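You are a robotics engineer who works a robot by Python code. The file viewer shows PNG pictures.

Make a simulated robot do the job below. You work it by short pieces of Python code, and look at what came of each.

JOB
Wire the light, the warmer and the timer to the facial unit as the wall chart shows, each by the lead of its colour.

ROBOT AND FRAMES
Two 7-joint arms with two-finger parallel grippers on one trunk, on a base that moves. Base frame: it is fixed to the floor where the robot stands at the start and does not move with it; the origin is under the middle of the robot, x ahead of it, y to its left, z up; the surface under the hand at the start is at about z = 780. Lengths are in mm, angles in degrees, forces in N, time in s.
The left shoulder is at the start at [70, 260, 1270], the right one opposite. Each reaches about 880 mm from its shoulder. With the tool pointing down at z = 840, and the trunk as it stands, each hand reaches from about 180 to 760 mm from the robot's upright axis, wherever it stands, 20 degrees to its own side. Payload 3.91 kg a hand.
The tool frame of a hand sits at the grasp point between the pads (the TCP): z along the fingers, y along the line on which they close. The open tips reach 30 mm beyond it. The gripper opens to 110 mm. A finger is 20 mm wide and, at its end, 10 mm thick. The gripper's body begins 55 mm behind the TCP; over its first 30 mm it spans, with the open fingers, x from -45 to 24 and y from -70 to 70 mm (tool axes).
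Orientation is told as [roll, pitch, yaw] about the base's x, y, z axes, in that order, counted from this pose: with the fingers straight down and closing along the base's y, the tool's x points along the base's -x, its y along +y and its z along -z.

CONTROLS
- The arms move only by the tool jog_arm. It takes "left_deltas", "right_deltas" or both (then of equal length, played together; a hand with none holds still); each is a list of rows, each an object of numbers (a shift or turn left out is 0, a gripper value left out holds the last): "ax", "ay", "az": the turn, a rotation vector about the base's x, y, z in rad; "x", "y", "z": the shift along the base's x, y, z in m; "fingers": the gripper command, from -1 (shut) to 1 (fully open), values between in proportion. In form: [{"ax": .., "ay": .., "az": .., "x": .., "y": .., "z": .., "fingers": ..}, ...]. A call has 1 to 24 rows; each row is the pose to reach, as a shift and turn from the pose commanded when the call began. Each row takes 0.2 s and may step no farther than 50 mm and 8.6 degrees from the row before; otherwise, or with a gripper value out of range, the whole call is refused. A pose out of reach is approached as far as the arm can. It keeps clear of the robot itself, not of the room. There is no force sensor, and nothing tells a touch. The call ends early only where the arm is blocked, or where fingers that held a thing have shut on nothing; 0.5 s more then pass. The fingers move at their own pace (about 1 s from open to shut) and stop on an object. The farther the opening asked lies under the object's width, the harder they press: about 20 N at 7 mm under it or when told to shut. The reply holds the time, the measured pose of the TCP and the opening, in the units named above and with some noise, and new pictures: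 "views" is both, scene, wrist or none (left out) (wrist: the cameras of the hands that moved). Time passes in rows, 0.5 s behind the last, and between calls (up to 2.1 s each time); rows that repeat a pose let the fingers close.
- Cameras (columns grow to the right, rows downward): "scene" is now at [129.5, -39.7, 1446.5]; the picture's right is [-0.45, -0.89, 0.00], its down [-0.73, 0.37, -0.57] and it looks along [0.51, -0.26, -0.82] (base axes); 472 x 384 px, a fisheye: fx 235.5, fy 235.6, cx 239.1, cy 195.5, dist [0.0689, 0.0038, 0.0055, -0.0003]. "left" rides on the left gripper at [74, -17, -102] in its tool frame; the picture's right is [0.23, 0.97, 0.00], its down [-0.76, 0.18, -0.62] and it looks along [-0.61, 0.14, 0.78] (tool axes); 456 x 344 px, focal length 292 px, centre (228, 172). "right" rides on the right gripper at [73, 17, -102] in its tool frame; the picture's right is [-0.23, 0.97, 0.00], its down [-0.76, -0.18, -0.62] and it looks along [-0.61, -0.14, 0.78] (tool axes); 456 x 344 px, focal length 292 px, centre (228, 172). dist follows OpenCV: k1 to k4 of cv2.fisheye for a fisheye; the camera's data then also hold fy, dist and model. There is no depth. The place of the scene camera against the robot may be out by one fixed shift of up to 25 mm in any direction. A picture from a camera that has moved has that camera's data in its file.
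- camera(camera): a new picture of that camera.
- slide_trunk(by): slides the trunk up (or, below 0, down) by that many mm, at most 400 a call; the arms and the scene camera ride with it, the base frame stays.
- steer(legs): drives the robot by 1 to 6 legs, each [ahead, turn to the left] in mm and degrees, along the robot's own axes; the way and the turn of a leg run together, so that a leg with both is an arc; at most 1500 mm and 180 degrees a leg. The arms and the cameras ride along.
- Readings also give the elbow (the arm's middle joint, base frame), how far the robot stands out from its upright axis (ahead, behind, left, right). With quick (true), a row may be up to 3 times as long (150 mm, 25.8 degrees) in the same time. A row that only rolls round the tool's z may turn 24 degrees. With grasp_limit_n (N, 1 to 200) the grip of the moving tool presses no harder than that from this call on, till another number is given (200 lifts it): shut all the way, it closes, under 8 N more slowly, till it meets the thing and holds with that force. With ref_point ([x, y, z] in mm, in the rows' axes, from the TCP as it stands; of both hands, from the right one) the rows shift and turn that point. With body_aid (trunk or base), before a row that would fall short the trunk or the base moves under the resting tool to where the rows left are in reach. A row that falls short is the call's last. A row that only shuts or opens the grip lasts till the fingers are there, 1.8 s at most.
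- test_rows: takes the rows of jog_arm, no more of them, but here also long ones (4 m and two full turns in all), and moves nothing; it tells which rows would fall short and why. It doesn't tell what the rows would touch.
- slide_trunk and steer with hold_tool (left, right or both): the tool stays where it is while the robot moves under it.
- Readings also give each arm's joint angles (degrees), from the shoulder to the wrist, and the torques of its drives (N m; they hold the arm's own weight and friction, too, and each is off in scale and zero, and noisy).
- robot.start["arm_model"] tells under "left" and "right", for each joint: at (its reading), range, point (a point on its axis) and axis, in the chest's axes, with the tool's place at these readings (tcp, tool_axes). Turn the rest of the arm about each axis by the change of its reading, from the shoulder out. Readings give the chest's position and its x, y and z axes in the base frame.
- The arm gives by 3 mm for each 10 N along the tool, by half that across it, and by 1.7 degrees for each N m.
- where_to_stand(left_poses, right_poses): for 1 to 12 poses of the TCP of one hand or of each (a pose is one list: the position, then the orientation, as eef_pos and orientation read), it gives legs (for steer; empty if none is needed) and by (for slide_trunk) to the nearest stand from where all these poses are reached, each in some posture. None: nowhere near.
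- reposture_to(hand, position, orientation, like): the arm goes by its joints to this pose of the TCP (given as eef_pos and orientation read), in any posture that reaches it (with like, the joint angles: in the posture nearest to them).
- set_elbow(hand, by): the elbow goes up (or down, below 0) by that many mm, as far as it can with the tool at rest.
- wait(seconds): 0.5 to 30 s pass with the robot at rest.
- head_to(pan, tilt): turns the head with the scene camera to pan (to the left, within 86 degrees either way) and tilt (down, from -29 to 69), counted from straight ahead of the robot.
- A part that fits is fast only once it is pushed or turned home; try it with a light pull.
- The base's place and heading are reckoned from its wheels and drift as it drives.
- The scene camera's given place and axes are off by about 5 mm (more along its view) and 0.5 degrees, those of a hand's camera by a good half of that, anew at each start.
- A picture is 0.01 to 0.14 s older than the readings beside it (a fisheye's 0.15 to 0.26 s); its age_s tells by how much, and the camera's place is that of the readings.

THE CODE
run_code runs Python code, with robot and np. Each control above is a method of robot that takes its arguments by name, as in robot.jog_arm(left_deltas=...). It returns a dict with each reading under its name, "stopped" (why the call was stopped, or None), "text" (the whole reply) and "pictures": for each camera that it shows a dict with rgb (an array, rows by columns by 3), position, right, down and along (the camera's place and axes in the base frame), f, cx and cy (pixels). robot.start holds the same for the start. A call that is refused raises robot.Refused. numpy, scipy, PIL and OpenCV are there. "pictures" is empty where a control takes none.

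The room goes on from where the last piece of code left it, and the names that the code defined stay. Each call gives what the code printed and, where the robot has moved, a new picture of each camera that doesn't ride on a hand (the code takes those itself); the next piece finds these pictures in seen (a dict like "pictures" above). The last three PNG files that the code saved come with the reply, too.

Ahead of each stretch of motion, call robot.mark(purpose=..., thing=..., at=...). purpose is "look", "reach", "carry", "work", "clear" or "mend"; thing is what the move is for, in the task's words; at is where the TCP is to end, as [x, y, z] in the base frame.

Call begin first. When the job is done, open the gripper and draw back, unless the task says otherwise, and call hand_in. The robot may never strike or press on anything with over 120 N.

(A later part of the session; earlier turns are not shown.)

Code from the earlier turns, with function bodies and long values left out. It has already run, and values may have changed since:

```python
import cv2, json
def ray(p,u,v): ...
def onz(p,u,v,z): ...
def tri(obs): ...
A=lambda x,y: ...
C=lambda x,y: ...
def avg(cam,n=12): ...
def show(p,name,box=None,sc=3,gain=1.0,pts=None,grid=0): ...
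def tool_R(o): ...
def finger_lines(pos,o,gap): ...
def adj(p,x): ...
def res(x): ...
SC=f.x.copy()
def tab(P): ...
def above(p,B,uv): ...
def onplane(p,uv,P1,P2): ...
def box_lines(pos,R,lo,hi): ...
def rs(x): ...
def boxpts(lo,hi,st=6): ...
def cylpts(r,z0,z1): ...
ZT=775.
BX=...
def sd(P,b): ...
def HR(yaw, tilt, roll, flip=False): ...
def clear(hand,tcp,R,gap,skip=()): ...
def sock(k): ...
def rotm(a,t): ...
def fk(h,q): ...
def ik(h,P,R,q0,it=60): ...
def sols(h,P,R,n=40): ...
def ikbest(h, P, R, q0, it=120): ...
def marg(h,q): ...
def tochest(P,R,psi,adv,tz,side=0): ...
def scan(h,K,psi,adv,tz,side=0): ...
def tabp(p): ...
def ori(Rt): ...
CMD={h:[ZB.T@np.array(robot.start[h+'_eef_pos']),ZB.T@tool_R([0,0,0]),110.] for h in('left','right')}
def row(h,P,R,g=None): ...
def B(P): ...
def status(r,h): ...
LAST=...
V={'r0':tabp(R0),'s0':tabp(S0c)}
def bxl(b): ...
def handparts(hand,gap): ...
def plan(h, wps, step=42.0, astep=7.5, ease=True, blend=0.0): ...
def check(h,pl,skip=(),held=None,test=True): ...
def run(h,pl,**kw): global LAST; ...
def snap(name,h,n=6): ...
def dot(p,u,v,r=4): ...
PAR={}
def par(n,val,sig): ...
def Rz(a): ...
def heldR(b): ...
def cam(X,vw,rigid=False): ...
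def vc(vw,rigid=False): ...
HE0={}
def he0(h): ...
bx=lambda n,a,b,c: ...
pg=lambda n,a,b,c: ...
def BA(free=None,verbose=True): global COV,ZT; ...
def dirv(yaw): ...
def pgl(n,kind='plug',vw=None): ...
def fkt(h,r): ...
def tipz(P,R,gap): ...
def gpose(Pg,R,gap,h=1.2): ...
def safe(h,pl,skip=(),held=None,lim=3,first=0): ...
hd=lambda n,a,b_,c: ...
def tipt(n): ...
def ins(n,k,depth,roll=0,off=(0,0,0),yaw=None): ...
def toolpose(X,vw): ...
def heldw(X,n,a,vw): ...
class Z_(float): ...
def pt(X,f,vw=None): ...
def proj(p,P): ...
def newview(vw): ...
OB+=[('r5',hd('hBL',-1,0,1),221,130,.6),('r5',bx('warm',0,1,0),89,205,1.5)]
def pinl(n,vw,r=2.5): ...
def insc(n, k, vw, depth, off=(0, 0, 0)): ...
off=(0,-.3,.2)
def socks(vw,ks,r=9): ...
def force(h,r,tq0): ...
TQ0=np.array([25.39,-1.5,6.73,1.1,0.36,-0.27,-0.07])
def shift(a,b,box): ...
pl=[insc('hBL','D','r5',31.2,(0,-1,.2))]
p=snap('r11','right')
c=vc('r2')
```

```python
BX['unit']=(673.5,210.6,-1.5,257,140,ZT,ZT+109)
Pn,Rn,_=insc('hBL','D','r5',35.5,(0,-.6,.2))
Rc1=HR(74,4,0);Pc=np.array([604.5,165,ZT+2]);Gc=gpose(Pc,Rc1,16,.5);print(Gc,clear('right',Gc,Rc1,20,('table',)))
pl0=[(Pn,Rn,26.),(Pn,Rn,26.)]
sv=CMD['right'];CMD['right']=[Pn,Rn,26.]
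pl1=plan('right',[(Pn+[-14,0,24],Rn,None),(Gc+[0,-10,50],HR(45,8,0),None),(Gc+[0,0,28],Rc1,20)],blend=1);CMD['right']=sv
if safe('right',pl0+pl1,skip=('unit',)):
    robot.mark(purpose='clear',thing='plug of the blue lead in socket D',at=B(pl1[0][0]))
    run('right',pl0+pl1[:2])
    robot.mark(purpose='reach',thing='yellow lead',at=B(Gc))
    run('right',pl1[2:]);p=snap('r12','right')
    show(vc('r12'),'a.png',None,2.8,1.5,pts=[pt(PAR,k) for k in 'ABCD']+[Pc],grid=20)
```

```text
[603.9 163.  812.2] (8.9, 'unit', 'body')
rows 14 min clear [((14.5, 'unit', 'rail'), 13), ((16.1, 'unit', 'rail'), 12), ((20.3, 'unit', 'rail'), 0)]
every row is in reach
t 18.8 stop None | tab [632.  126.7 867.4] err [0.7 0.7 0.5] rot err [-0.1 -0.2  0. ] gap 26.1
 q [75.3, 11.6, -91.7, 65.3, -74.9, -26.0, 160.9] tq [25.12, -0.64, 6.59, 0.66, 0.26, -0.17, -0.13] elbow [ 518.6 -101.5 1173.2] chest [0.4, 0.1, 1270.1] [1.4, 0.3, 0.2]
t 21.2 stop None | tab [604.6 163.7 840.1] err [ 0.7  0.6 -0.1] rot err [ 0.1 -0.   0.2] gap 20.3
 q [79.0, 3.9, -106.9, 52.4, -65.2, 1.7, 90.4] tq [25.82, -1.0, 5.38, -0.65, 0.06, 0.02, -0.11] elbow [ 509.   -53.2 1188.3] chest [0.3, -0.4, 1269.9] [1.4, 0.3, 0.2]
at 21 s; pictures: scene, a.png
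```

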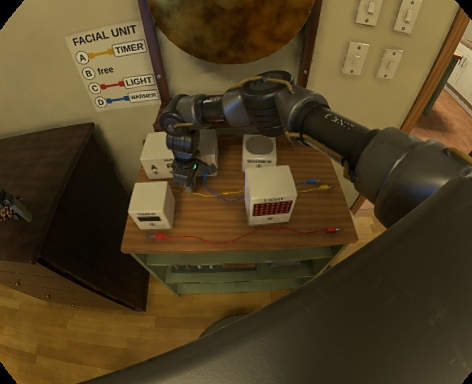

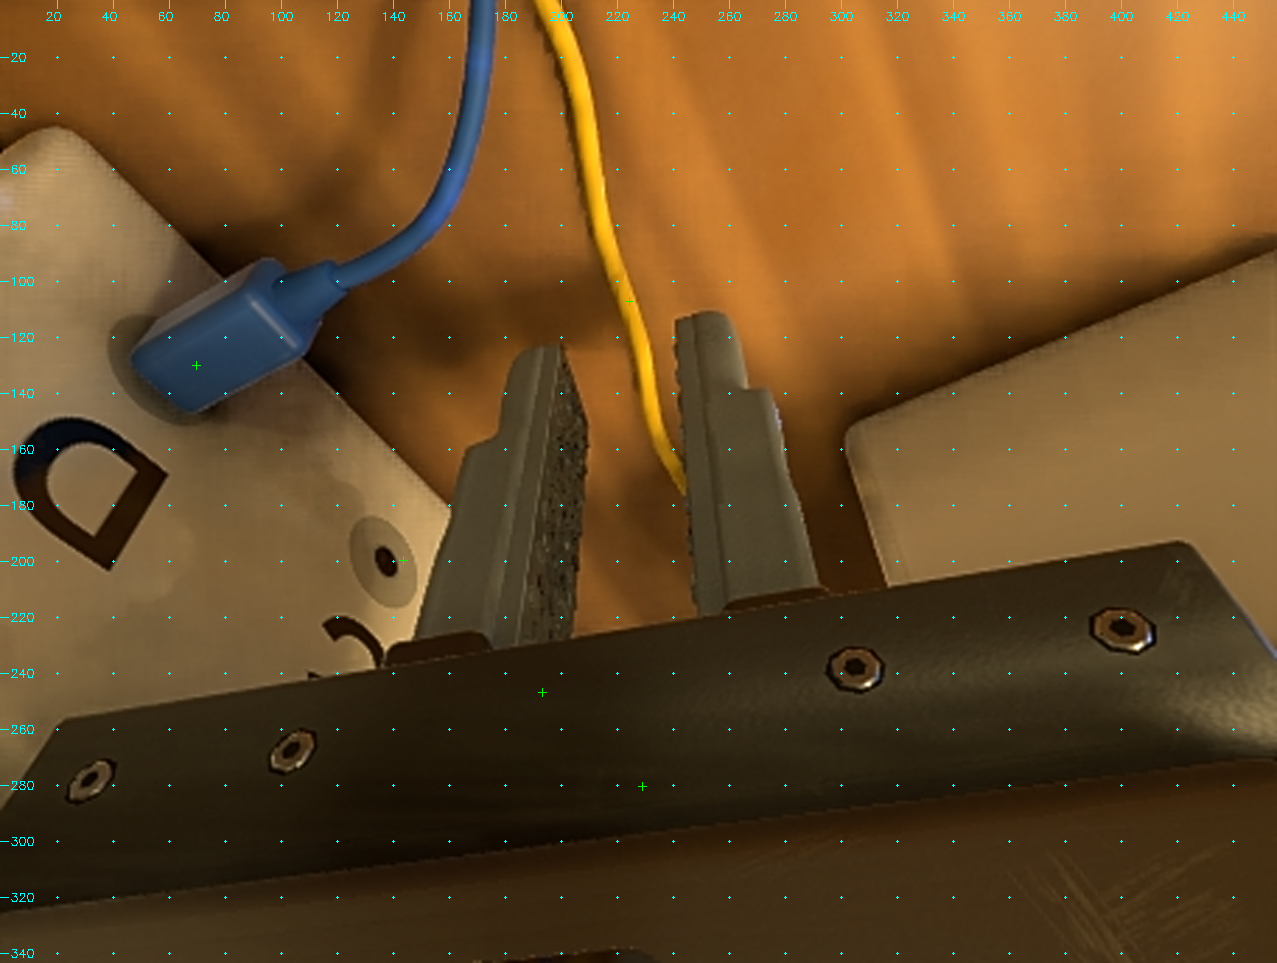

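```python
pl=plan('right',[(Gc,Rc1,20)],step=16,ease=False)+[(Gc,Rc1,0.)]
if safe('right',pl,skip=('table',)):
    run('right',pl,grasp_limit_n=12)
    p=snap('r13','right',2);show(p,'a.png',None,2,1.5)
    Ge=np.array([468,58,Gc[2]+10])
    pl=plan('right',[(Gc+[-10,-22,12],HR(72,4,0),None),(np.array([540,100,Gc[2]+14]),HR(58,6,0),None),(Ge,HR(48,8,0),None)],step=28,blend=1)
    if 1<LAST['right_finger_gap']<7 and safe('right',pl,held=6):
        robot.mark(purpose='work',thing='yellow lead: draw its plug out from behind the timer',at=B(Ge))
        run('right',pl);p=snap('r14','right');show(p,'b.png',None,2.8,1.5,grid=20)
```

```text
rows 3 min clear [((8.9, 'unit', 'body'), 1), ((8.9, 'unit', 'body'), 2), ((12.9, 'unit', 'rail'), 0)]
every row is in reach
t 23.3 stop None | tab [604.2 160.6 813.8] err [ 0.3 -2.4  1.6] rot err [0.  0.1 0.2] gap 3.3
 q [76.2, 2.4, -108.1, 47.8, -63.0, 2.0, 88.0] tq [25.63, -0.78, 5.26, -0.85, 0.18, 0.06, -0.14] elbow [ 500.9  -48.  1172.7] chest [0.3, -0.2, 1269.9] [1.4, 0.3, 0.2]
rows 8 min clear [((6.2, 'table', 'fing'), 0), ((10.1, 'table', 'fing'), 7), ((10.8, 'table', 'fing'), 6)]
every row is in reach
t 25.3 stop None | tab [467.4  57.3 821.4] err [-0.6 -0.7 -0.8] rot err [0.1 0.  0.1] gap 3.5
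 q [70.1, 23.2, -100.1, 104.3, -71.7, -28.6, 143.8] tq [20.33, -0.21, 6.73, 2.0, 0.18, 0.01, -0.13] elbow [ 525.8 -184.  1139.9] chest [0.3, -0.4, 1269.9] [1.4, 0.3, 0.2]
at 25 s; pictures: scene, a.png, b.png
```

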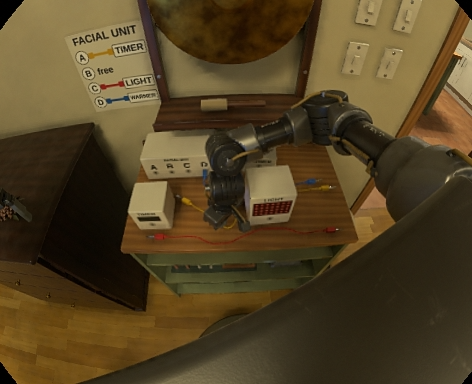

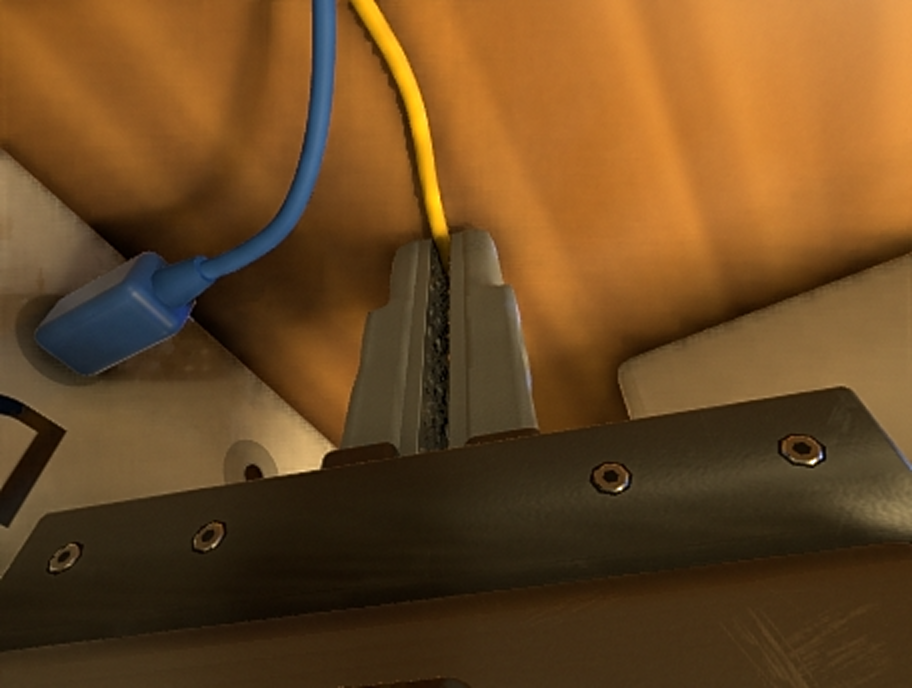

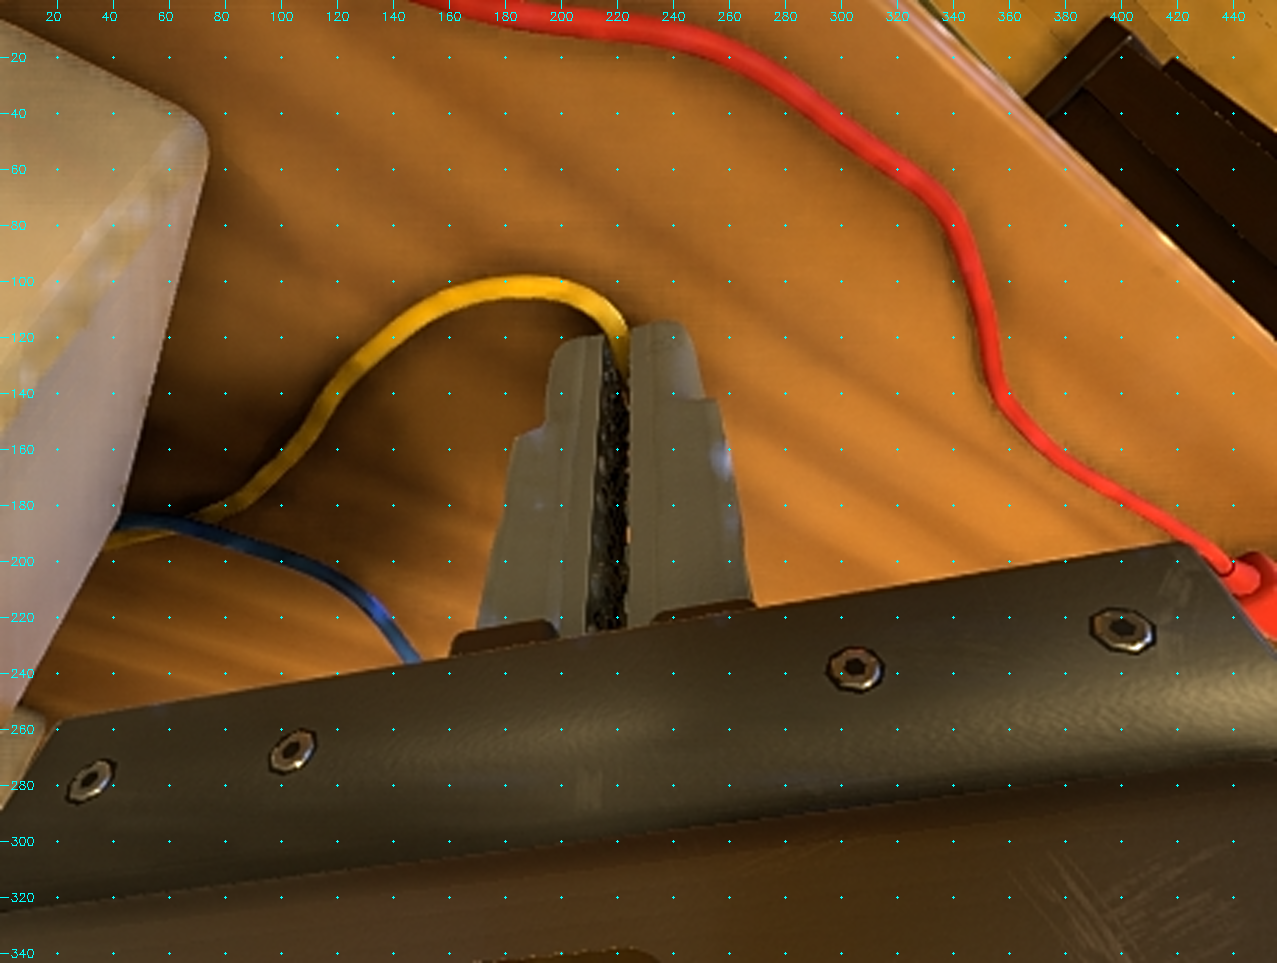

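```python
def ssnap(name,n=10):
    V[name]=tabp(adj(avg('scene',n),SC));return vc(name)
c=ssnap('s2');show(c,'a.png',(150,165,230,240),12,1.4,grid=5)
print(onz(c,186.3,202.3,ZT+7),onz(c,175.5,194.7,ZT+7))
KR=[('YL',(560,170,788),(55,10,0)),('Apre',(615,315,816),(-1,10,0)),('A',(664,300,816),(-1,10,0)),('RL0',(436,256,788),(90,10,-12)),('Cpre',(615,197,816),(-1,10,0)),('C',(660,181,816),(-1,10,0)),('Cpre20',(615,197,816),(-1,20,20))]
for psi,a in((24,0),(24,40),(24,70),(30,0),(30,30),(33,0),(36,0),(40,0)):
    for tz in(1270,1220):scan('right',KR,psi,a*np.cos(np.radians(27)),tz,a*np.sin(np.radians(27)))
for tilt in(4,6,8,10,12,14):
    R=HR(-1.5,tilt,0);S_=pt(PAR,'A');print(tilt,[clear('right',S_-dirv(-1.5)*s_-R[:,2]*27,R,16,('unit',)) for s_ in(14,33,50,60)])
```

```text
[562.2 180.  788.1] [595.1 220.5 788.1]
right 24 0.0 1270 YL:27(j5) Apre:-- A:-- RL0:15(j2) Cpre:11(j5) C:13(j2) Cpre20:25(j5)
right 24 0.0 1220 YL:26(j5) Apre:-- A:-- RL0:14(j2) Cpre:6(j5) C:12(j5) Cpre20:13(j5)
right 24 35.640260967534715 1270 YL:27(j5) Apre:-- A:-- RL0:15(j2) Cpre:5(j5) C:10(j5) Cpre20:18(j5)
right 24 35.640260967534715 1220 YL:25(j5) Apre:-- A:-- RL0:14(j2) Cpre:0(j7) C:6(j5) Cpre20:6(j5)
right 24 62.37045669318575 1270 YL:27(j5) Apre:-- A:-- RL0:14(j2) Cpre:0(j7) C:6(j7) Cpre20:12(j5)
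right 24 62.37045669318575 1220 YL:26(j5) Apre:4(j2) A:-- RL0:13(j2) Cpre:-- C:0(j7) Cpre20:--
right 30 0.0 1270 YL:28(j5) Apre:-- A:-- RL0:21(j2) Cpre:7(j5) C:12(j5) Cpre20:20(j5)
right 30 0.0 1220 YL:27(j5) Apre:-- A:-- RL0:20(j2) Cpre:1(j7) C:8(j5) Cpre20:8(j5)
right 30 26.730195725651036 1270 YL:28(j5) Apre:-- A:-- RL0:20(j2) Cpre:2(j7) C:8(j5) Cpre20:14(j5)
right 30 26.730195725651036 1220 YL:26(j5) Apre:4(j2) A:-- RL0:19(j2) Cpre:-- C:2(j7) Cpre20:2(j7)
right 33 0.0 1270 YL:28(j5) Apre:-- A:-- RL0:23(j5) Cpre:5(j5) C:10(j5) Cpre20:18(j5)
right 33 0.0 1220 YL:26(j5) Apre:-- A:-- RL0:23(j5) Cpre:-- C:6(j7) Cpre20:6(j5)
right 36 0.0 1270 YL:29(j5) Apre:-- A:-- RL0:23(j5) Cpre:3(j7) C:9(j5) Cpre20:16(j5)
right 36 0.0 1220 YL:26(j5) Apre:11(j5) A:-- RL0:23(j5) Cpre:-- C:3(j7) Cpre20:3(j7)
right 40 0.0 1270 YL:29(j5) Apre:12(j5) A:2(j7) RL0:23(j5) Cpre:0(j7) C:7(j7) Cpre20:13(j5)
right 40 0.0 1220 YL:27(j5) Apre:4(j5) A:12(j5) RL0:23(j5) Cpre:-- C:0(j7) Cpre20:--
4 [(9.0, 'unit', 'rail'), (16.8, 'unit', 'rail'), (19.6, 'timer', 'rail'), (11.6, 'timer', 'rail')]
6 [(9.9, 'unit', 'rail'), (18.8, 'unit', 'motor'), (16.6, 'timer', 'rail'), (9.1, 'timer', 'rail')]
8 [(10.5, 'unit', 'rail'), (20.3, 'unit', 'motor'), (13.7, 'timer', 'rail'), (6.9, 'timer', 'rail')]
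10 [(11.4, 'unit', 'rail'), (21.6, 'unit', 'motor'), (10.7, 'timer', 'rail'), (5.3, 'timer', 'rail')]
12 [(13.0, 'unit', 'rail'), (23.3, 'unit', 'motor'), (7.7, 'timer', 'rail'), (3.9, 'timer', 'rail')]
14 [(14.9, 'unit', 'rail'), (21.2, 'timer', 'rail'), (4.7, 'timer', 'rail'), (2.4, 'timer', 'rail')]
at 25 s; pictures: a.png
```

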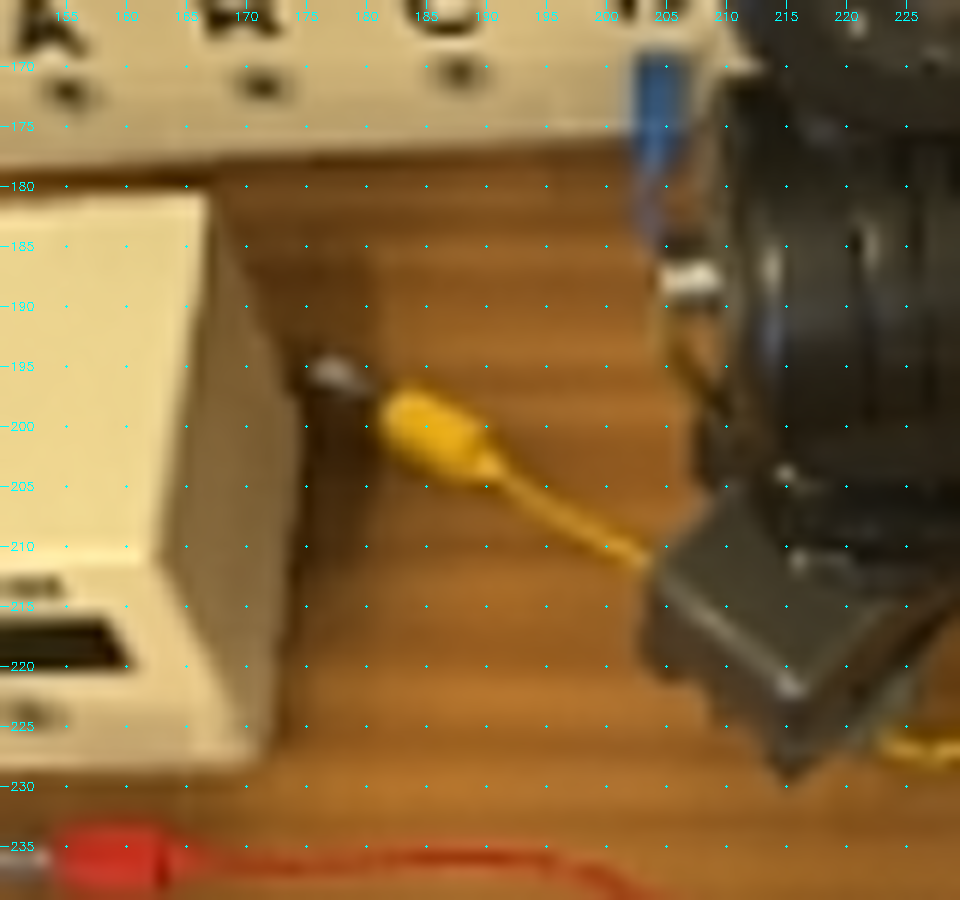

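```python
KL=[('YL50',(540,155,788),(50,8,0)),('YL30',(535,150,788),(30,8,0)),('YL10',(535,150,788),(10,8,0)),('Apre',(615,285,816),(-1,8,0)),('A',(664,300,816),(-1,8,0)),('RR',(436,-276,788),(-90,28,0)),('Lpre',(410,-100,816),(3,28,0)),('Lpre-30',(410,-100,816),(3,28,-30)),('L',(465,-83,816),(3,28,-30)),('BR',(634,-260,788),(-90,15,0)),('YR',(601,-290,788),(-85,12,0)),('W',(675,-69,816),(-4.5,15,-45)),('Wpre',(620,-69,816),(-4.5,15,-45)),('Tpre',(410,262,816),(0,12,0))]
for psi in(24,10,0,-10,-15,-20,-25,-30,-35):
    for tz in(1270,1340):scan('left',KL,psi,0,tz)
show(c,'a.png',(230,150,365,250),8,1.3,grid=10)
```

```text
left 24 0 1270 YL50:-- YL30:5(j2) YL10:6(j2) Apre:-- A:-- RR:-- Lpre:-- Lpre-30:13(j2) L:12(j2) BR:-- YR:-- W:-- Wpre:-- Tpre:20(j7)
left 24 0 1340 YL50:-- YL30:-- YL10:-- Apre:-- A:-- RR:-- Lpre:-- Lpre-30:14(j2) L:11(j2) BR:-- YR:-- W:-- Wpre:-- Tpre:28(j5)
left 10 0 1270 YL50:-- YL30:4(j7) YL10:16(j5) Apre:25(j5) A:18(j3) RR:-- Lpre:9(j2) Lpre-30:24(j2) L:24(j2) BR:-- YR:-- W:-- Wpre:14(j2) Tpre:11(j7)
left 10 0 1340 YL50:19(j5) YL30:13(j5) YL10:23(j5) Apre:28(j2) A:-- RR:-- Lpre:-- Lpre-30:24(j2) L:24(j2) BR:-- YR:-- W:-- Wpre:-- Tpre:24(j7)
left 0 0 1270 YL50:8(j6) YL30:-- YL10:9(j7) Apre:27(j5) A:28(j5) RR:-- Lpre:12(j6) Lpre-30:32(j2) L:34(j2) BR:-- YR:-- W:22(j2) Wpre:32(j2) Tpre:4(j7)
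left 0 0 1340 YL50:13(j5) YL30:8(j5) YL10:20(j5) Apre:32(j5) A:32(j5) RR:-- Lpre:16(j2) Lpre-30:32(j2) L:34(j2) BR:-- YR:-- W:-- Wpre:25(j2) Tpre:20(j7)
left -10 0 1270 YL50:-- YL30:-- YL10:2(j7) Apre:28(j5) A:28(j5) RR:12(j2) Lpre:-- Lpre-30:30(j4) L:34(j4) BR:-- YR:-- W:40(j7) Wpre:38(j7) Tpre:0(j7)
left -10 0 1340 YL50:17(j6) YL30:2(j7) YL10:15(j7) Apre:33(j5) A:33(j5) RR:8(j2) Lpre:19(j6) Lpre-30:40(j2) L:43(j2) BR:-- YR:-- W:34(j2) Wpre:42(j7) Tpre:19(j7)
left -15 0 1270 YL50:-- YL30:-- YL10:-- Apre:28(j5) A:29(j5) RR:18(j2) Lpre:-- Lpre-30:27(j4) L:30(j4) BR:-- YR:-- W:39(j7) Wpre:37(j7) Tpre:0(j7)
left -15 0 1340 YL50:16(j6) YL30:0(j7) YL10:13(j7) Apre:34(j5) A:34(j5) RR:16(j2) Lpre:17(j6) Lpre-30:38(j4) L:41(j4) BR:-- YR:-- W:42(j7) Wpre:40(j7) Tpre:20(j7)
left -20 0 1270 YL50:-- YL30:-- YL10:-- Apre:29(j5) A:30(j5) RR:24(j2) Lpre:-- Lpre-30:23(j4) L:27(j4) BR:-- YR:-- W:39(j7) Wpre:37(j7) Tpre:2(j7)
left -20 0 1340 YL50:16(j6) YL30:-- YL10:11(j7) Apre:35(j5) A:35(j5) RR:22(j2) Lpre:15(j6) Lpre-30:35(j4) L:38(j4) BR:-- YR:-- W:41(j7) Wpre:40(j7) Tpre:20(j4)
left -25 0 1270 YL50:-- YL30:-- YL10:-- Apre:29(j5) A:30(j5) RR:30(j2) Lpre:-- Lpre-30:20(j4) L:23(j4) BR:6(j3) YR:-- W:37(j7) Wpre:36(j7) Tpre:6(j7)
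left -25 0 1340 YL50:15(j6) YL30:-- YL10:10(j7) Apre:37(j7) A:37(j5) RR:28(j2) Lpre:13(j6) Lpre-30:30(j3) L:35(j4) BR:-- YR:-- W:40(j7) Wpre:39(j7) Tpre:18(j4)
left -30 0 1270 YL50:-- YL30:-- YL10:-- Apre:30(j5) A:31(j5) RR:36(j2) Lpre:-- Lpre-30:17(j4) L:20(j4) BR:22(j2) YR:16(j2) W:36(j7) Wpre:35(j7) Tpre:5(j4)
left -30 0 1340 YL50:15(j6) YL30:-- YL10:-- Apre:36(j7) A:40(j5) RR:34(j2) Lpre:12(j6) Lpre-30:15(j3) L:32(j4) BR:-- YR:-- W:40(j7) Wpre:38(j7) Tpre:17(j4)
left -35 0 1270 YL50:-- YL30:-- YL10:-- Apre:32(j7) A:33(j5) RR:42(j2) Lpre:-- Lpre-30:-- L:17(j4) BR:34(j2) YR:28(j2) W:35(j7) Wpre:34(j7) Tpre:4(j4)
left -35 0 1340 YL50:-- YL30:-- YL10:-- Apre:35(j7) A:40(j7) RR:40(j2) Lpre:11(j6) Lpre-30:-- L:30(j4) BR:24(j4) YR:18(j2) W:38(j7) Wpre:37(j7) Tpre:16(j4)
at 25 s; pictures: a.png
```

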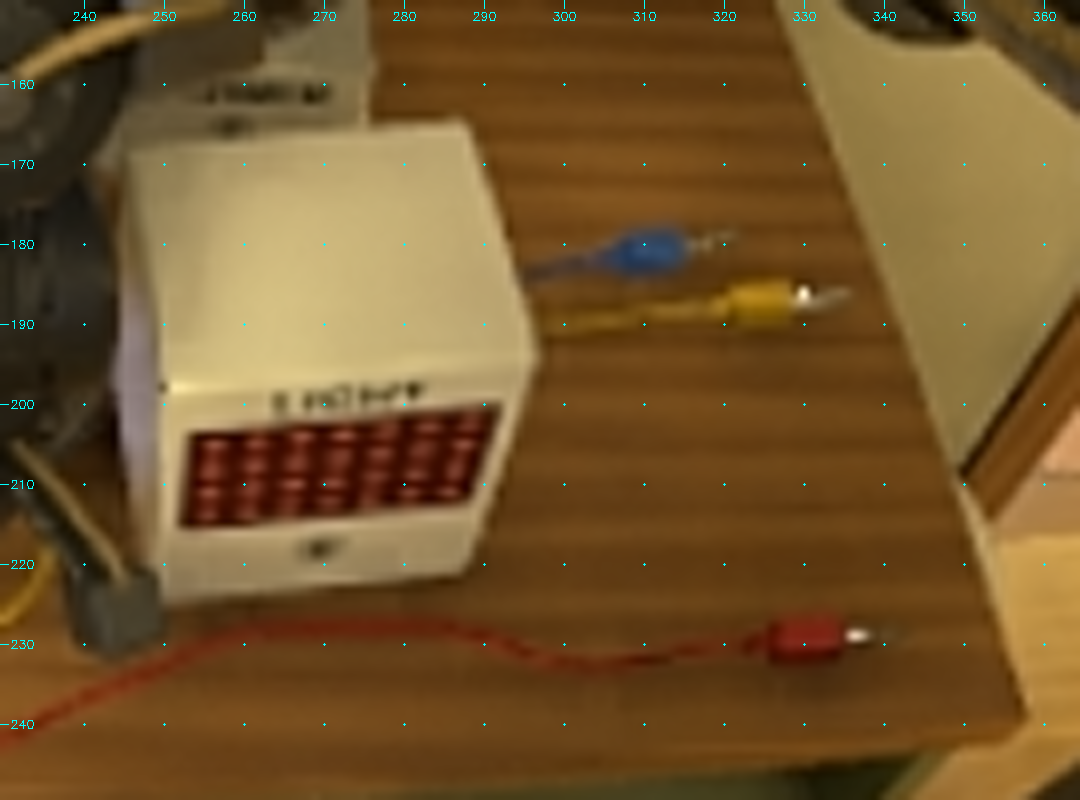

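```python
Ge2=np.array([455,36,Ge[2]+6]);Re=HR(50,8,0)
pl=plan('right',[(Ge2,Re,None)],step=16,ease=False)+[(Ge2,Re,28.)]
if safe('right',pl):
    run('right',pl,grasp_limit_n=200)
    c=ssnap('s3');show(c,'a.png',(150,165,230,240),12,1.4,grid=5)
    Ry=HR(52,9,0);Py=np.array([549,160,ZT+7.3]);Gy=gpose(Py,Ry,26)
    pl=plan('right',[(Ge2+[15,20,30],Ry,None),(Gy-Ry[:,2]*38,Ry,28)],blend=1)
    robot.mark(purpose='reach',thing='plug of the yellow lead',at=B(Gy))
    if safe('right',pl):
        run('right',pl);p=snap('r15','right');show(vc('r15'),'b.png',None,2.8,1.3,pts=[pt(PAR,k) for k in 'ABCD']+[Py],grid=20);show(p,'c.png',(170,20,290,160),8,1.3,grid=10)
```

```text
rows 3 min clear [((-6.4, 'light', 'body'), 1), ((-6.4, 'light', 'body'), 2), ((0.9, 'light', 'body'), 0)]
every row is in reach
at 25 s; pictures: scene
```

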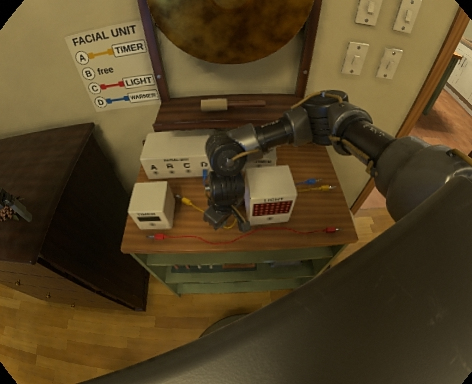

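```python
Ge2=np.array([448,42,Ge[2]+4]);Re=HR(52,6,-8)
pl=plan('right',[(Ge2,Re,None)],step=16,ease=False)+[(Ge2,Re,28.)]
if safe('right',pl,lim=6):
    run('right',pl,grasp_limit_n=200)
    c=ssnap('s3');show(c,'a.png',(150,165,230,240),12,1.4,grid=5)
    Ry=HR(52,9,0);Py=np.array([549,162,ZT+7.3]);Gy=gpose(Py,Ry,26)
    pl=plan('right',[(Ge2+[15,25,30],Re,None),(Gy-Ry[:,2]*38,Ry,28)],blend=1)
    robot.mark(purpose='reach',thing='plug of the yellow lead',at=B(Gy))
    if safe('right',pl):
        run('right',pl);p=snap('r15','right');show(vc('r15'),'b.png',None,2.8,1.3,pts=[pt(PAR,k) for k in 'ABCD']+[Py],grid=20);show(p,'c.png',(170,20,290,160),8,1.3,grid=10)
```

```text
rows 3 min clear [((10.4, 'light', 'body'), 1), ((10.4, 'light', 'body'), 2), ((10.5, 'light', 'body'), 0)]
every row is in reach
t 26.3 stop None | tab [448.4  40.6 825.8] err [ 0.4 -1.4 -0.4] rot err [-0.  -0.2  0. ] gap 28.4
 q [77.1, 16.3, -112.7, 109.5, -74.1, -29.4, 155.7] tq [19.49, -0.82, 6.7, 1.38, -0.13, -0.09, -0.14] elbow [ 530.1 -133.4 1175.5] chest [-0.1, -1.2, 1270.6] [1.4, 0.3, 0.2]
rows 5 min clear [((21.2, 'light', 'body'), 0), ((32.9, 'timer', 'rail'), 4), ((37.6, 'table', 'fing'), 1)]
every row is in reach
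t 27.8 stop None | tab [543.1 155.8 850.9] err [ 0.2  1.6 -0. ] rot err [-0. -0.  0.] gap 28.4
 q [81.4, 10.3, -108.9, 80.3, -61.7, -11.0, 131.4] tq [24.01, -0.21, 7.22, 0.24, 0.25, -0.21, -0.07] elbow [ 525.2  -94.9 1200.3] chest [0.9, -0.3, 1270.0] [1.4, 0.3, 0.2]
at 28 s; pictures: scene, a.png, b.png, c.png
```

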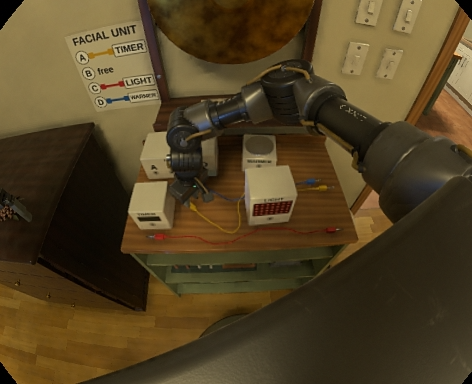

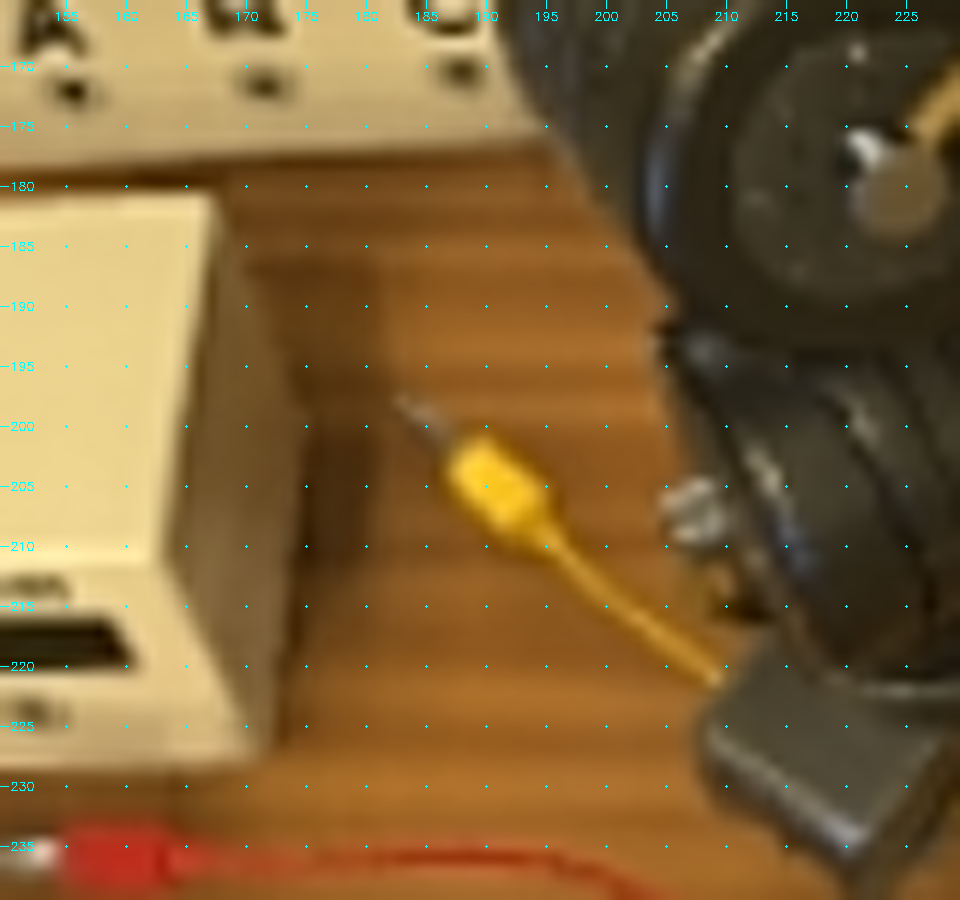

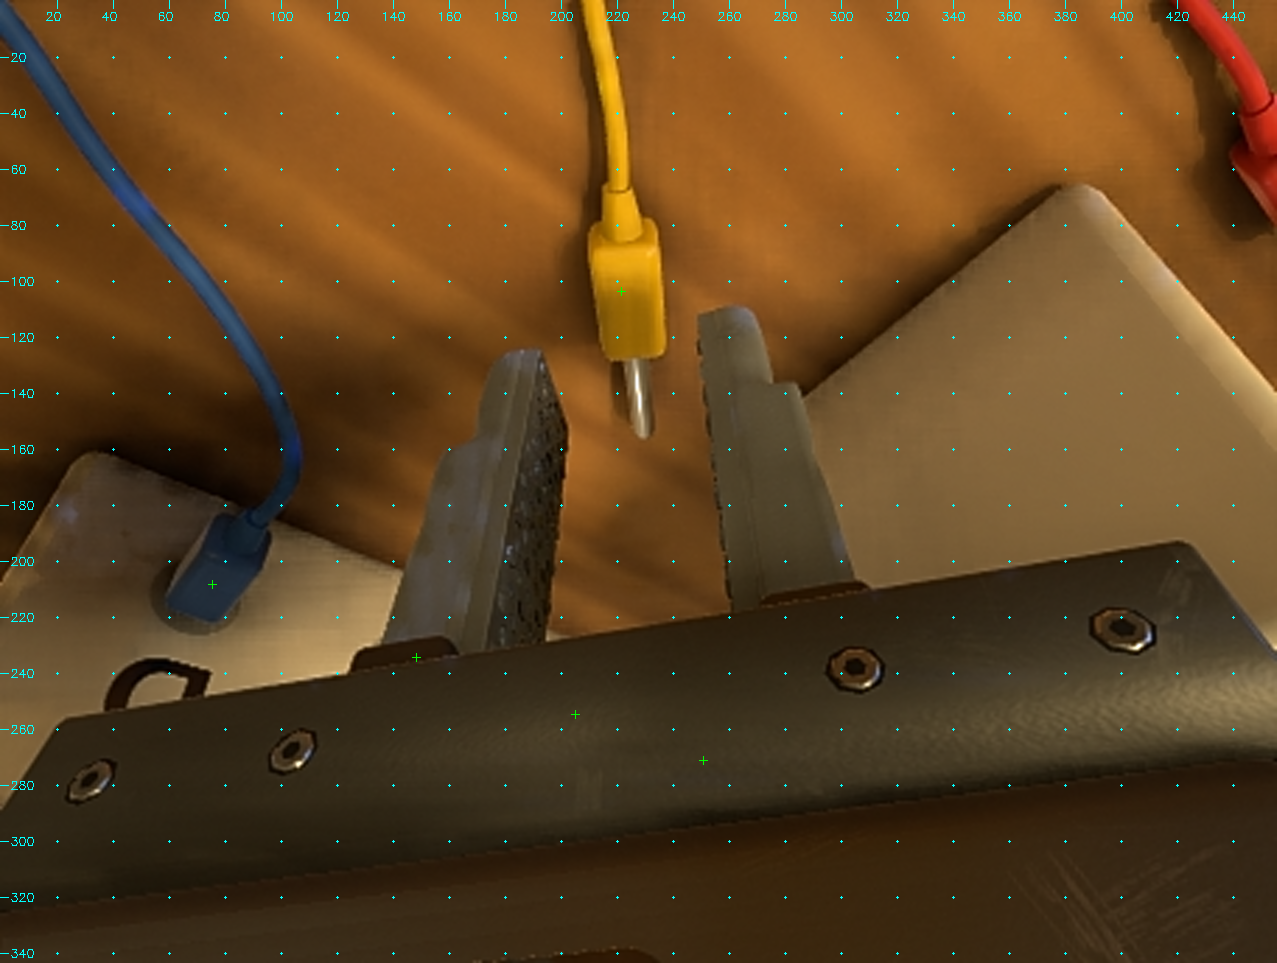

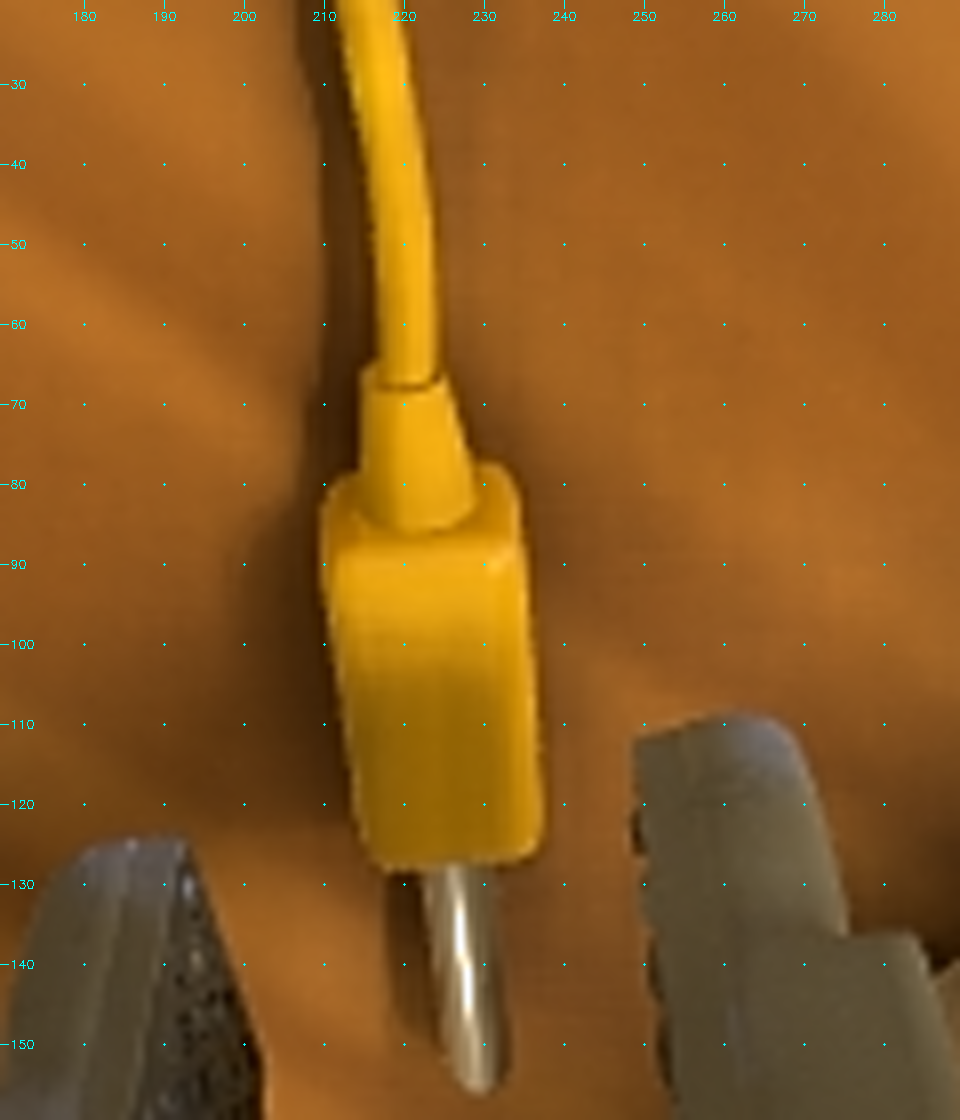

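```python
def fitplug(n,vw,rear,front,tip,guess):
    par(n,guess,[30,30,30])
    if 'n_'+vw not in PAR:newview(vw)
    for f,uv in((pg(n,-1,0,1),rear),(pg(n,1,0,1),front),(pg(n,2,0,0),tip)):
        if uv is not None:OB.append((vw,f,*uv,.6))
    BA([n])
fitplug('YL2','r15',(221.8,88.8),(225.7,127.5),(229.6,154.5),(549,162,50))
b=PAR['YL2'];Ry=HR(b[2],9,0);Gy=gpose(pt(PAR,pg('YL2',0,0,0))-dirv(b[2])*2,Ry,26,.8)
pl=plan('right',[(Gy-Ry[:,2]*16,Ry,26),(Gy,Ry,24)],step=18,ease=False)+[(Gy,Ry,0.)]
if safe('right',pl,skip=('table',),lim=5):
    run('right',pl);p=snap('r16','right');show(p,'a.png',None,2.8,1.3,grid=20);show(p,'b.png',(180,80,270,200),9,1.5,grid=10)
print(robot.where_to_stand(right_poses=[B(P-HR(-1.5,9,0)[:,2]*27)+ori(HR(-1.5,9,0)).tolist() for P in(np.array([620,300,816.]),np.array([668,300,816.]))]))
```

```text
YL2 [547.5, 162.64, 43.97] +- [0.3 0.3 0.6]
rms {'r1': 0.5, 'r2': 0.5, 's0': 0.4, 's1': 0.5, 'r0': 0.6, 'r3': 0.6, 'r4': 0.5, 'r5': 0.3, 'r6': 0.3, 'r7': 0.2, 'r8': 0.1, 'r15': 1.0}
rows 4 min clear [((16.3, 'timer', 'rail'), 2), ((16.3, 'timer', 'rail'), 3), ((17.7, 'timer', 'rail'), 1)]
every row is in reach
t 29.5 stop None | tab [542.2 157.7 810.9] err [-1.  -0.9 -2.1] rot err [-0.1  0.2  0. ] gap 14.0
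 q [76.6, 8.3, -108.9, 74.2, -60.2, -13.6, 135.6] tq [23.7, -0.72, 6.74, 0.34, 0.25, -0.12, -0.1] elbow [ 515.4  -85.2 1172.1] chest [0.9, -0.4, 1270.0] [1.4, 0.3, 0.2]
{'stopped': None, 'text': 'legs: [[0.0, 45.0], [212.1, 0.0], [0.0, -45.0]]\nby: 0.0', 'legs': [[0.0, 45.0], [212.1, 0.0], [0.0, -45.0]], 'by': 0.0, 'pictures': {}}
at 30 s; pictures: scene, a.png, b.png
```

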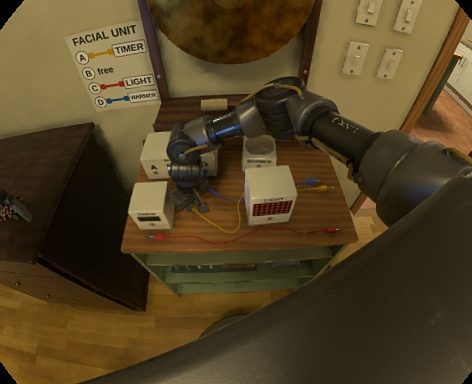

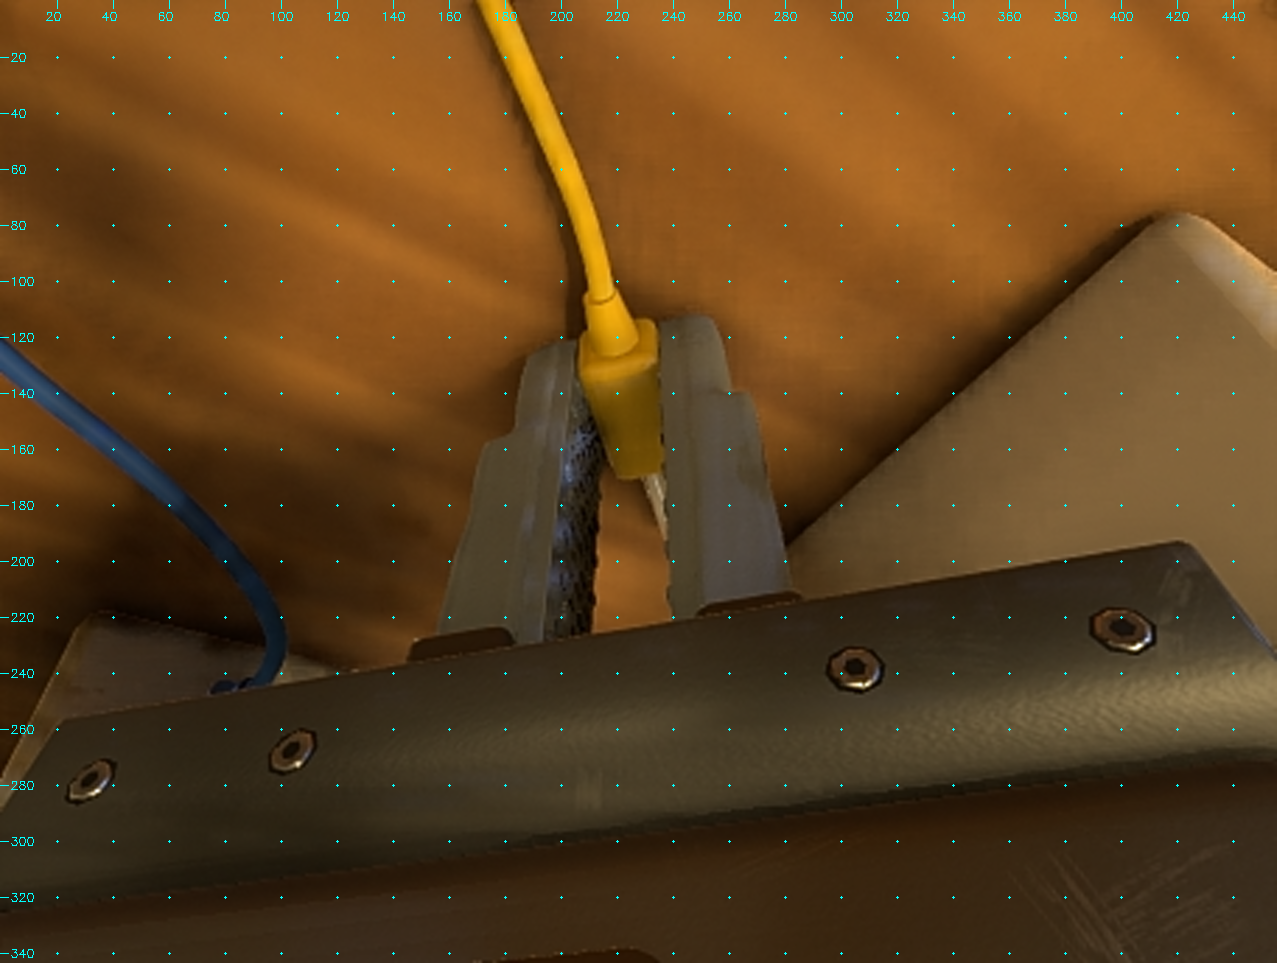

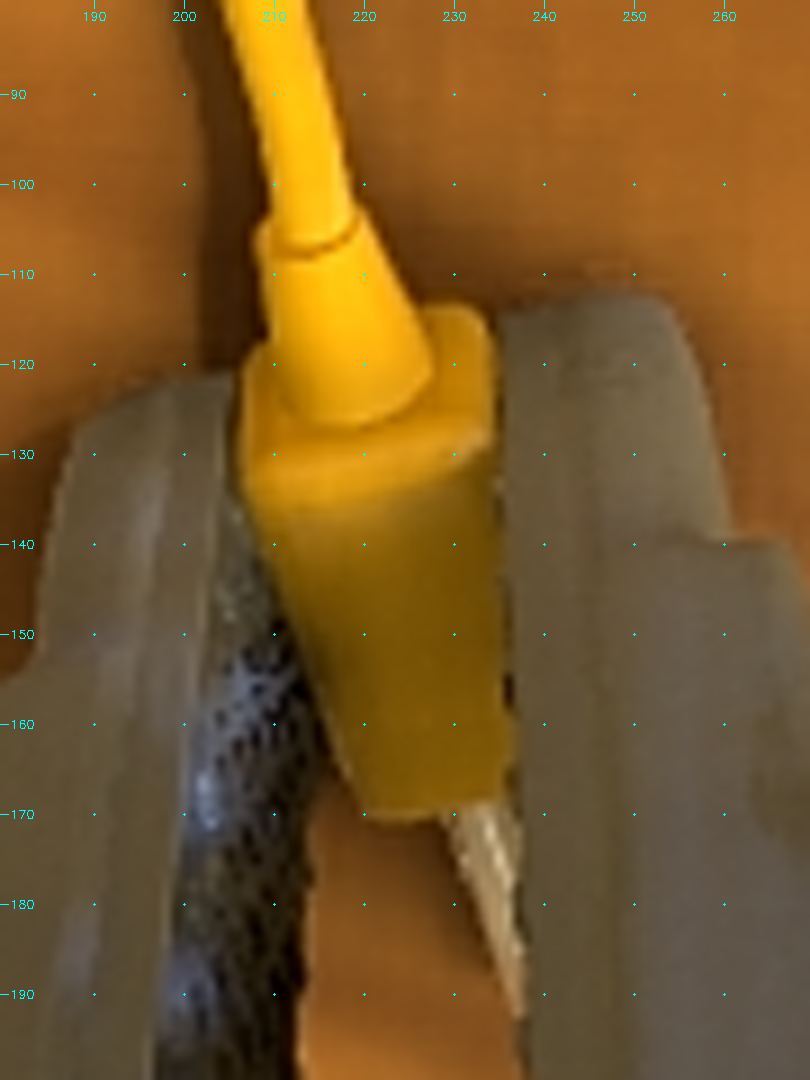

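```python
def fuse(vw,free=True):
    v=V[vw];o0,M0=HE0[v['hand']];Pc,Rc_,_=v['cmd']
    Mc=np.array([v['right'],v['down'],v['along']]).T
    est=[v['position'],v['tcp']+v['R']@o0]+([Pc+[0,0,-.6]+Rc_@o0] if free else [])
    print(vw,'cam/read/cmd',[e-est[-1] for e in est])
    par('n_'+vw,list(np.mean(est,0)-v['position'])+[0,0,0],[.45,.45,.45,.1,.1,.1])
for vw in('r2','r3','r5','r6','r12','r15','r16'):fuse(vw)
for vw in('r4','r7','r8','r13'):fuse(vw,False)
OB=[o for o in OB if o[0]!='r8']
def fitheld(n,vw,rear,front,tilt):
    par(n,[-3,0,27,tilt,0,0],[5,.3,5,2,.5,1])
    OB.extend([(vw,hd(n,-1,0,1),*rear,.7),(vw,hd(n,1,0,1),*front,.7),(vw,('flat',n,-1),0,0,.2),(vw,('flat',n,2),0,0,.3)])
fitheld('hYL','r16',(220.7,131.3),(231,169.4),9)
BA(verbose=['hBL','hYL','zt','sk','he_right'])
show(vc('r16',True),'a.png',(190,90,260,200),10,1.3,pts=pgl('hYL','held','r16')+pinl('hYL','r16'))
KR=[('Apre',(615,315,816),(-1,9,0)),('Apre',(620,300,816),(-1,9,0)),('A',(670,300,816),(-1,9,0)),('A10',(670,300,816),(-1,9,10)),('ent',(622,190,822),(0,9,0)),('ent',(622,230,822),(0,9,0)),('hi',(600,230,850),(15,9,0)),('RL0',(436,256,788),(90,20,-12)),('Cpre20',(615,197,816),(-1,20,20)),('C20',(665,181,816),(-1,20,20))]
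for psi in(38,40,42,44,46):
    for tz in(1270,1250):scan('right',KR,psi,0,tz)
```

```text
r2 cam/read/cmd [array([-0.9,  0.5,  0.8]), array([-1. ,  0.2,  0.5]), array([0., 0., 0.])]
r3 cam/read/cmd [array([ 0.6, -0.6, -1.8]), array([ 0.6, -0.2, -1.3]), array([0., 0., 0.])]
r5 cam/read/cmd [array([ 0.7, -0.3, -0.4]), array([ 0.4,  0.2, -0.1]), array([0., 0., 0.])]
r6 cam/read/cmd [array([-0.4,  0.5, -1.5]), array([ 0.8,  0.5, -0.7]), array([0., 0., 0.])]
r12 cam/read/cmd [array([ 0.6, -0.6,  0.6]), array([0.9, 0.3, 0.4]), array([0., 0., 0.])]
r15 cam/read/cmd [array([-0.4,  2. ,  2. ]), array([0.2, 1.6, 0.6]), array([0., 0., 0.])]
r16 cam/read/cmd [array([-1.1,  0.4,  0.9]), array([-0.6, -0.8, -1.2]), array([0., 0., 0.])]
r4 cam/read/cmd [array([-0.1, -0.6,  0.1]), array([0., 0., 0.])]
r7 cam/read/cmd [array([-0.8, -0.4,  1.2]), array([0., 0., 0.])]
r8 cam/read/cmd [array([-0.2,  1.6, -0.3]), array([0., 0., 0.])]
r13 cam/read/cmd [array([-1.4,  2.3, -1. ]), array([0., 0., 0.])]
he_right [1.33, -3.06, -8.44, 0.14, 0.12, 0.08] +- [0.4 0.5 0.6 0.1 0.1 0.1]
zt [780.99] +- [0.9]
sk [34.95, 59.86] +- [0.6 0.2]
hBL [-3.49, 0.03, 30.68, 15.26, -0.44, -0.03] +- [0.7 0.2 1.  0.3 0.6 1. ]
hYL [-2.48, 0.14, 24.6, 8.91, -0.4, -0.2] +- [0.7 0.2 1.  0.4 0.5 1. ]
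rms {'r1': 0.5, 'r2': 0.5, 's0': 0.4, 's1': 0.5, 'r0': 0.6, 'r3': 0.6, 'r4': 0.6, 'r5': 0.3, 'r6': 0.2, 'r7': 0.3, 'r15': 0.6, 'r16': 0.6}
right 38 0 1270 Apre:6(j7) Apre:12(j5) A:-- A10:20(j5) ent:2(j7) ent:5(j5) hi:6(j7) RL0:31(j5) Cpre20:15(j5) C20:21(j5)
right 38 0 1250 Apre:13(j5) Apre:8(j5) A:-- A10:17(j5) ent:0(j7) ent:3(j7) hi:4(j7) RL0:28(j5) Cpre20:10(j5) C20:17(j5)
right 40 0 1270 Apre:12(j5) Apre:9(j5) A:-- A10:18(j5) ent:0(j7) ent:4(j7) hi:5(j7) RL0:31(j5) Cpre20:13(j5) C20:21(j5)
right 40 0 1250 Apre:8(j5) Apre:7(j5) A:2(j7) A10:16(j5) ent:-- ent:1(j7) hi:2(j7) RL0:28(j5) Cpre20:8(j5) C20:16(j5)
right 42 0 1270 Apre:9(j5) Apre:7(j5) A:6(j7) A10:16(j5) ent:-- ent:2(j7) hi:3(j7) RL0:31(j5) Cpre20:13(j5) C20:20(j5)
right 42 0 1250 Apre:6(j5) Apre:5(j5) A:11(j7) A10:14(j5) ent:-- ent:0(j7) hi:2(j7) RL0:28(j5) Cpre20:7(j7) C20:16(j5)
right 44 0 1270 Apre:6(j5) Apre:6(j5) A:15(j7) A10:15(j5) ent:-- ent:0(j7) hi:2(j7) RL0:31(j5) Cpre20:12(j5) C20:20(j5)
right 44 0 1250 Apre:5(j5) Apre:4(j5) A:12(j5) A10:13(j5) ent:-- ent:-- hi:0(j7) RL0:28(j5) Cpre20:5(j7) C20:15(j5)
right 46 0 1270 Apre:5(j5) Apre:5(j5) A:12(j5) A10:14(j5) ent:-- ent:-- hi:1(j7) RL0:31(j5) Cpre20:11(j5) C20:19(j5)
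right 46 0 1250 Apre:3(j5) Apre:3(j5) A:9(j5) A10:12(j5) ent:-- ent:-- hi:-- RL0:28(j5) Cpre20:3(j7) C20:14(j7)
at 30 s; pictures: a.png
```

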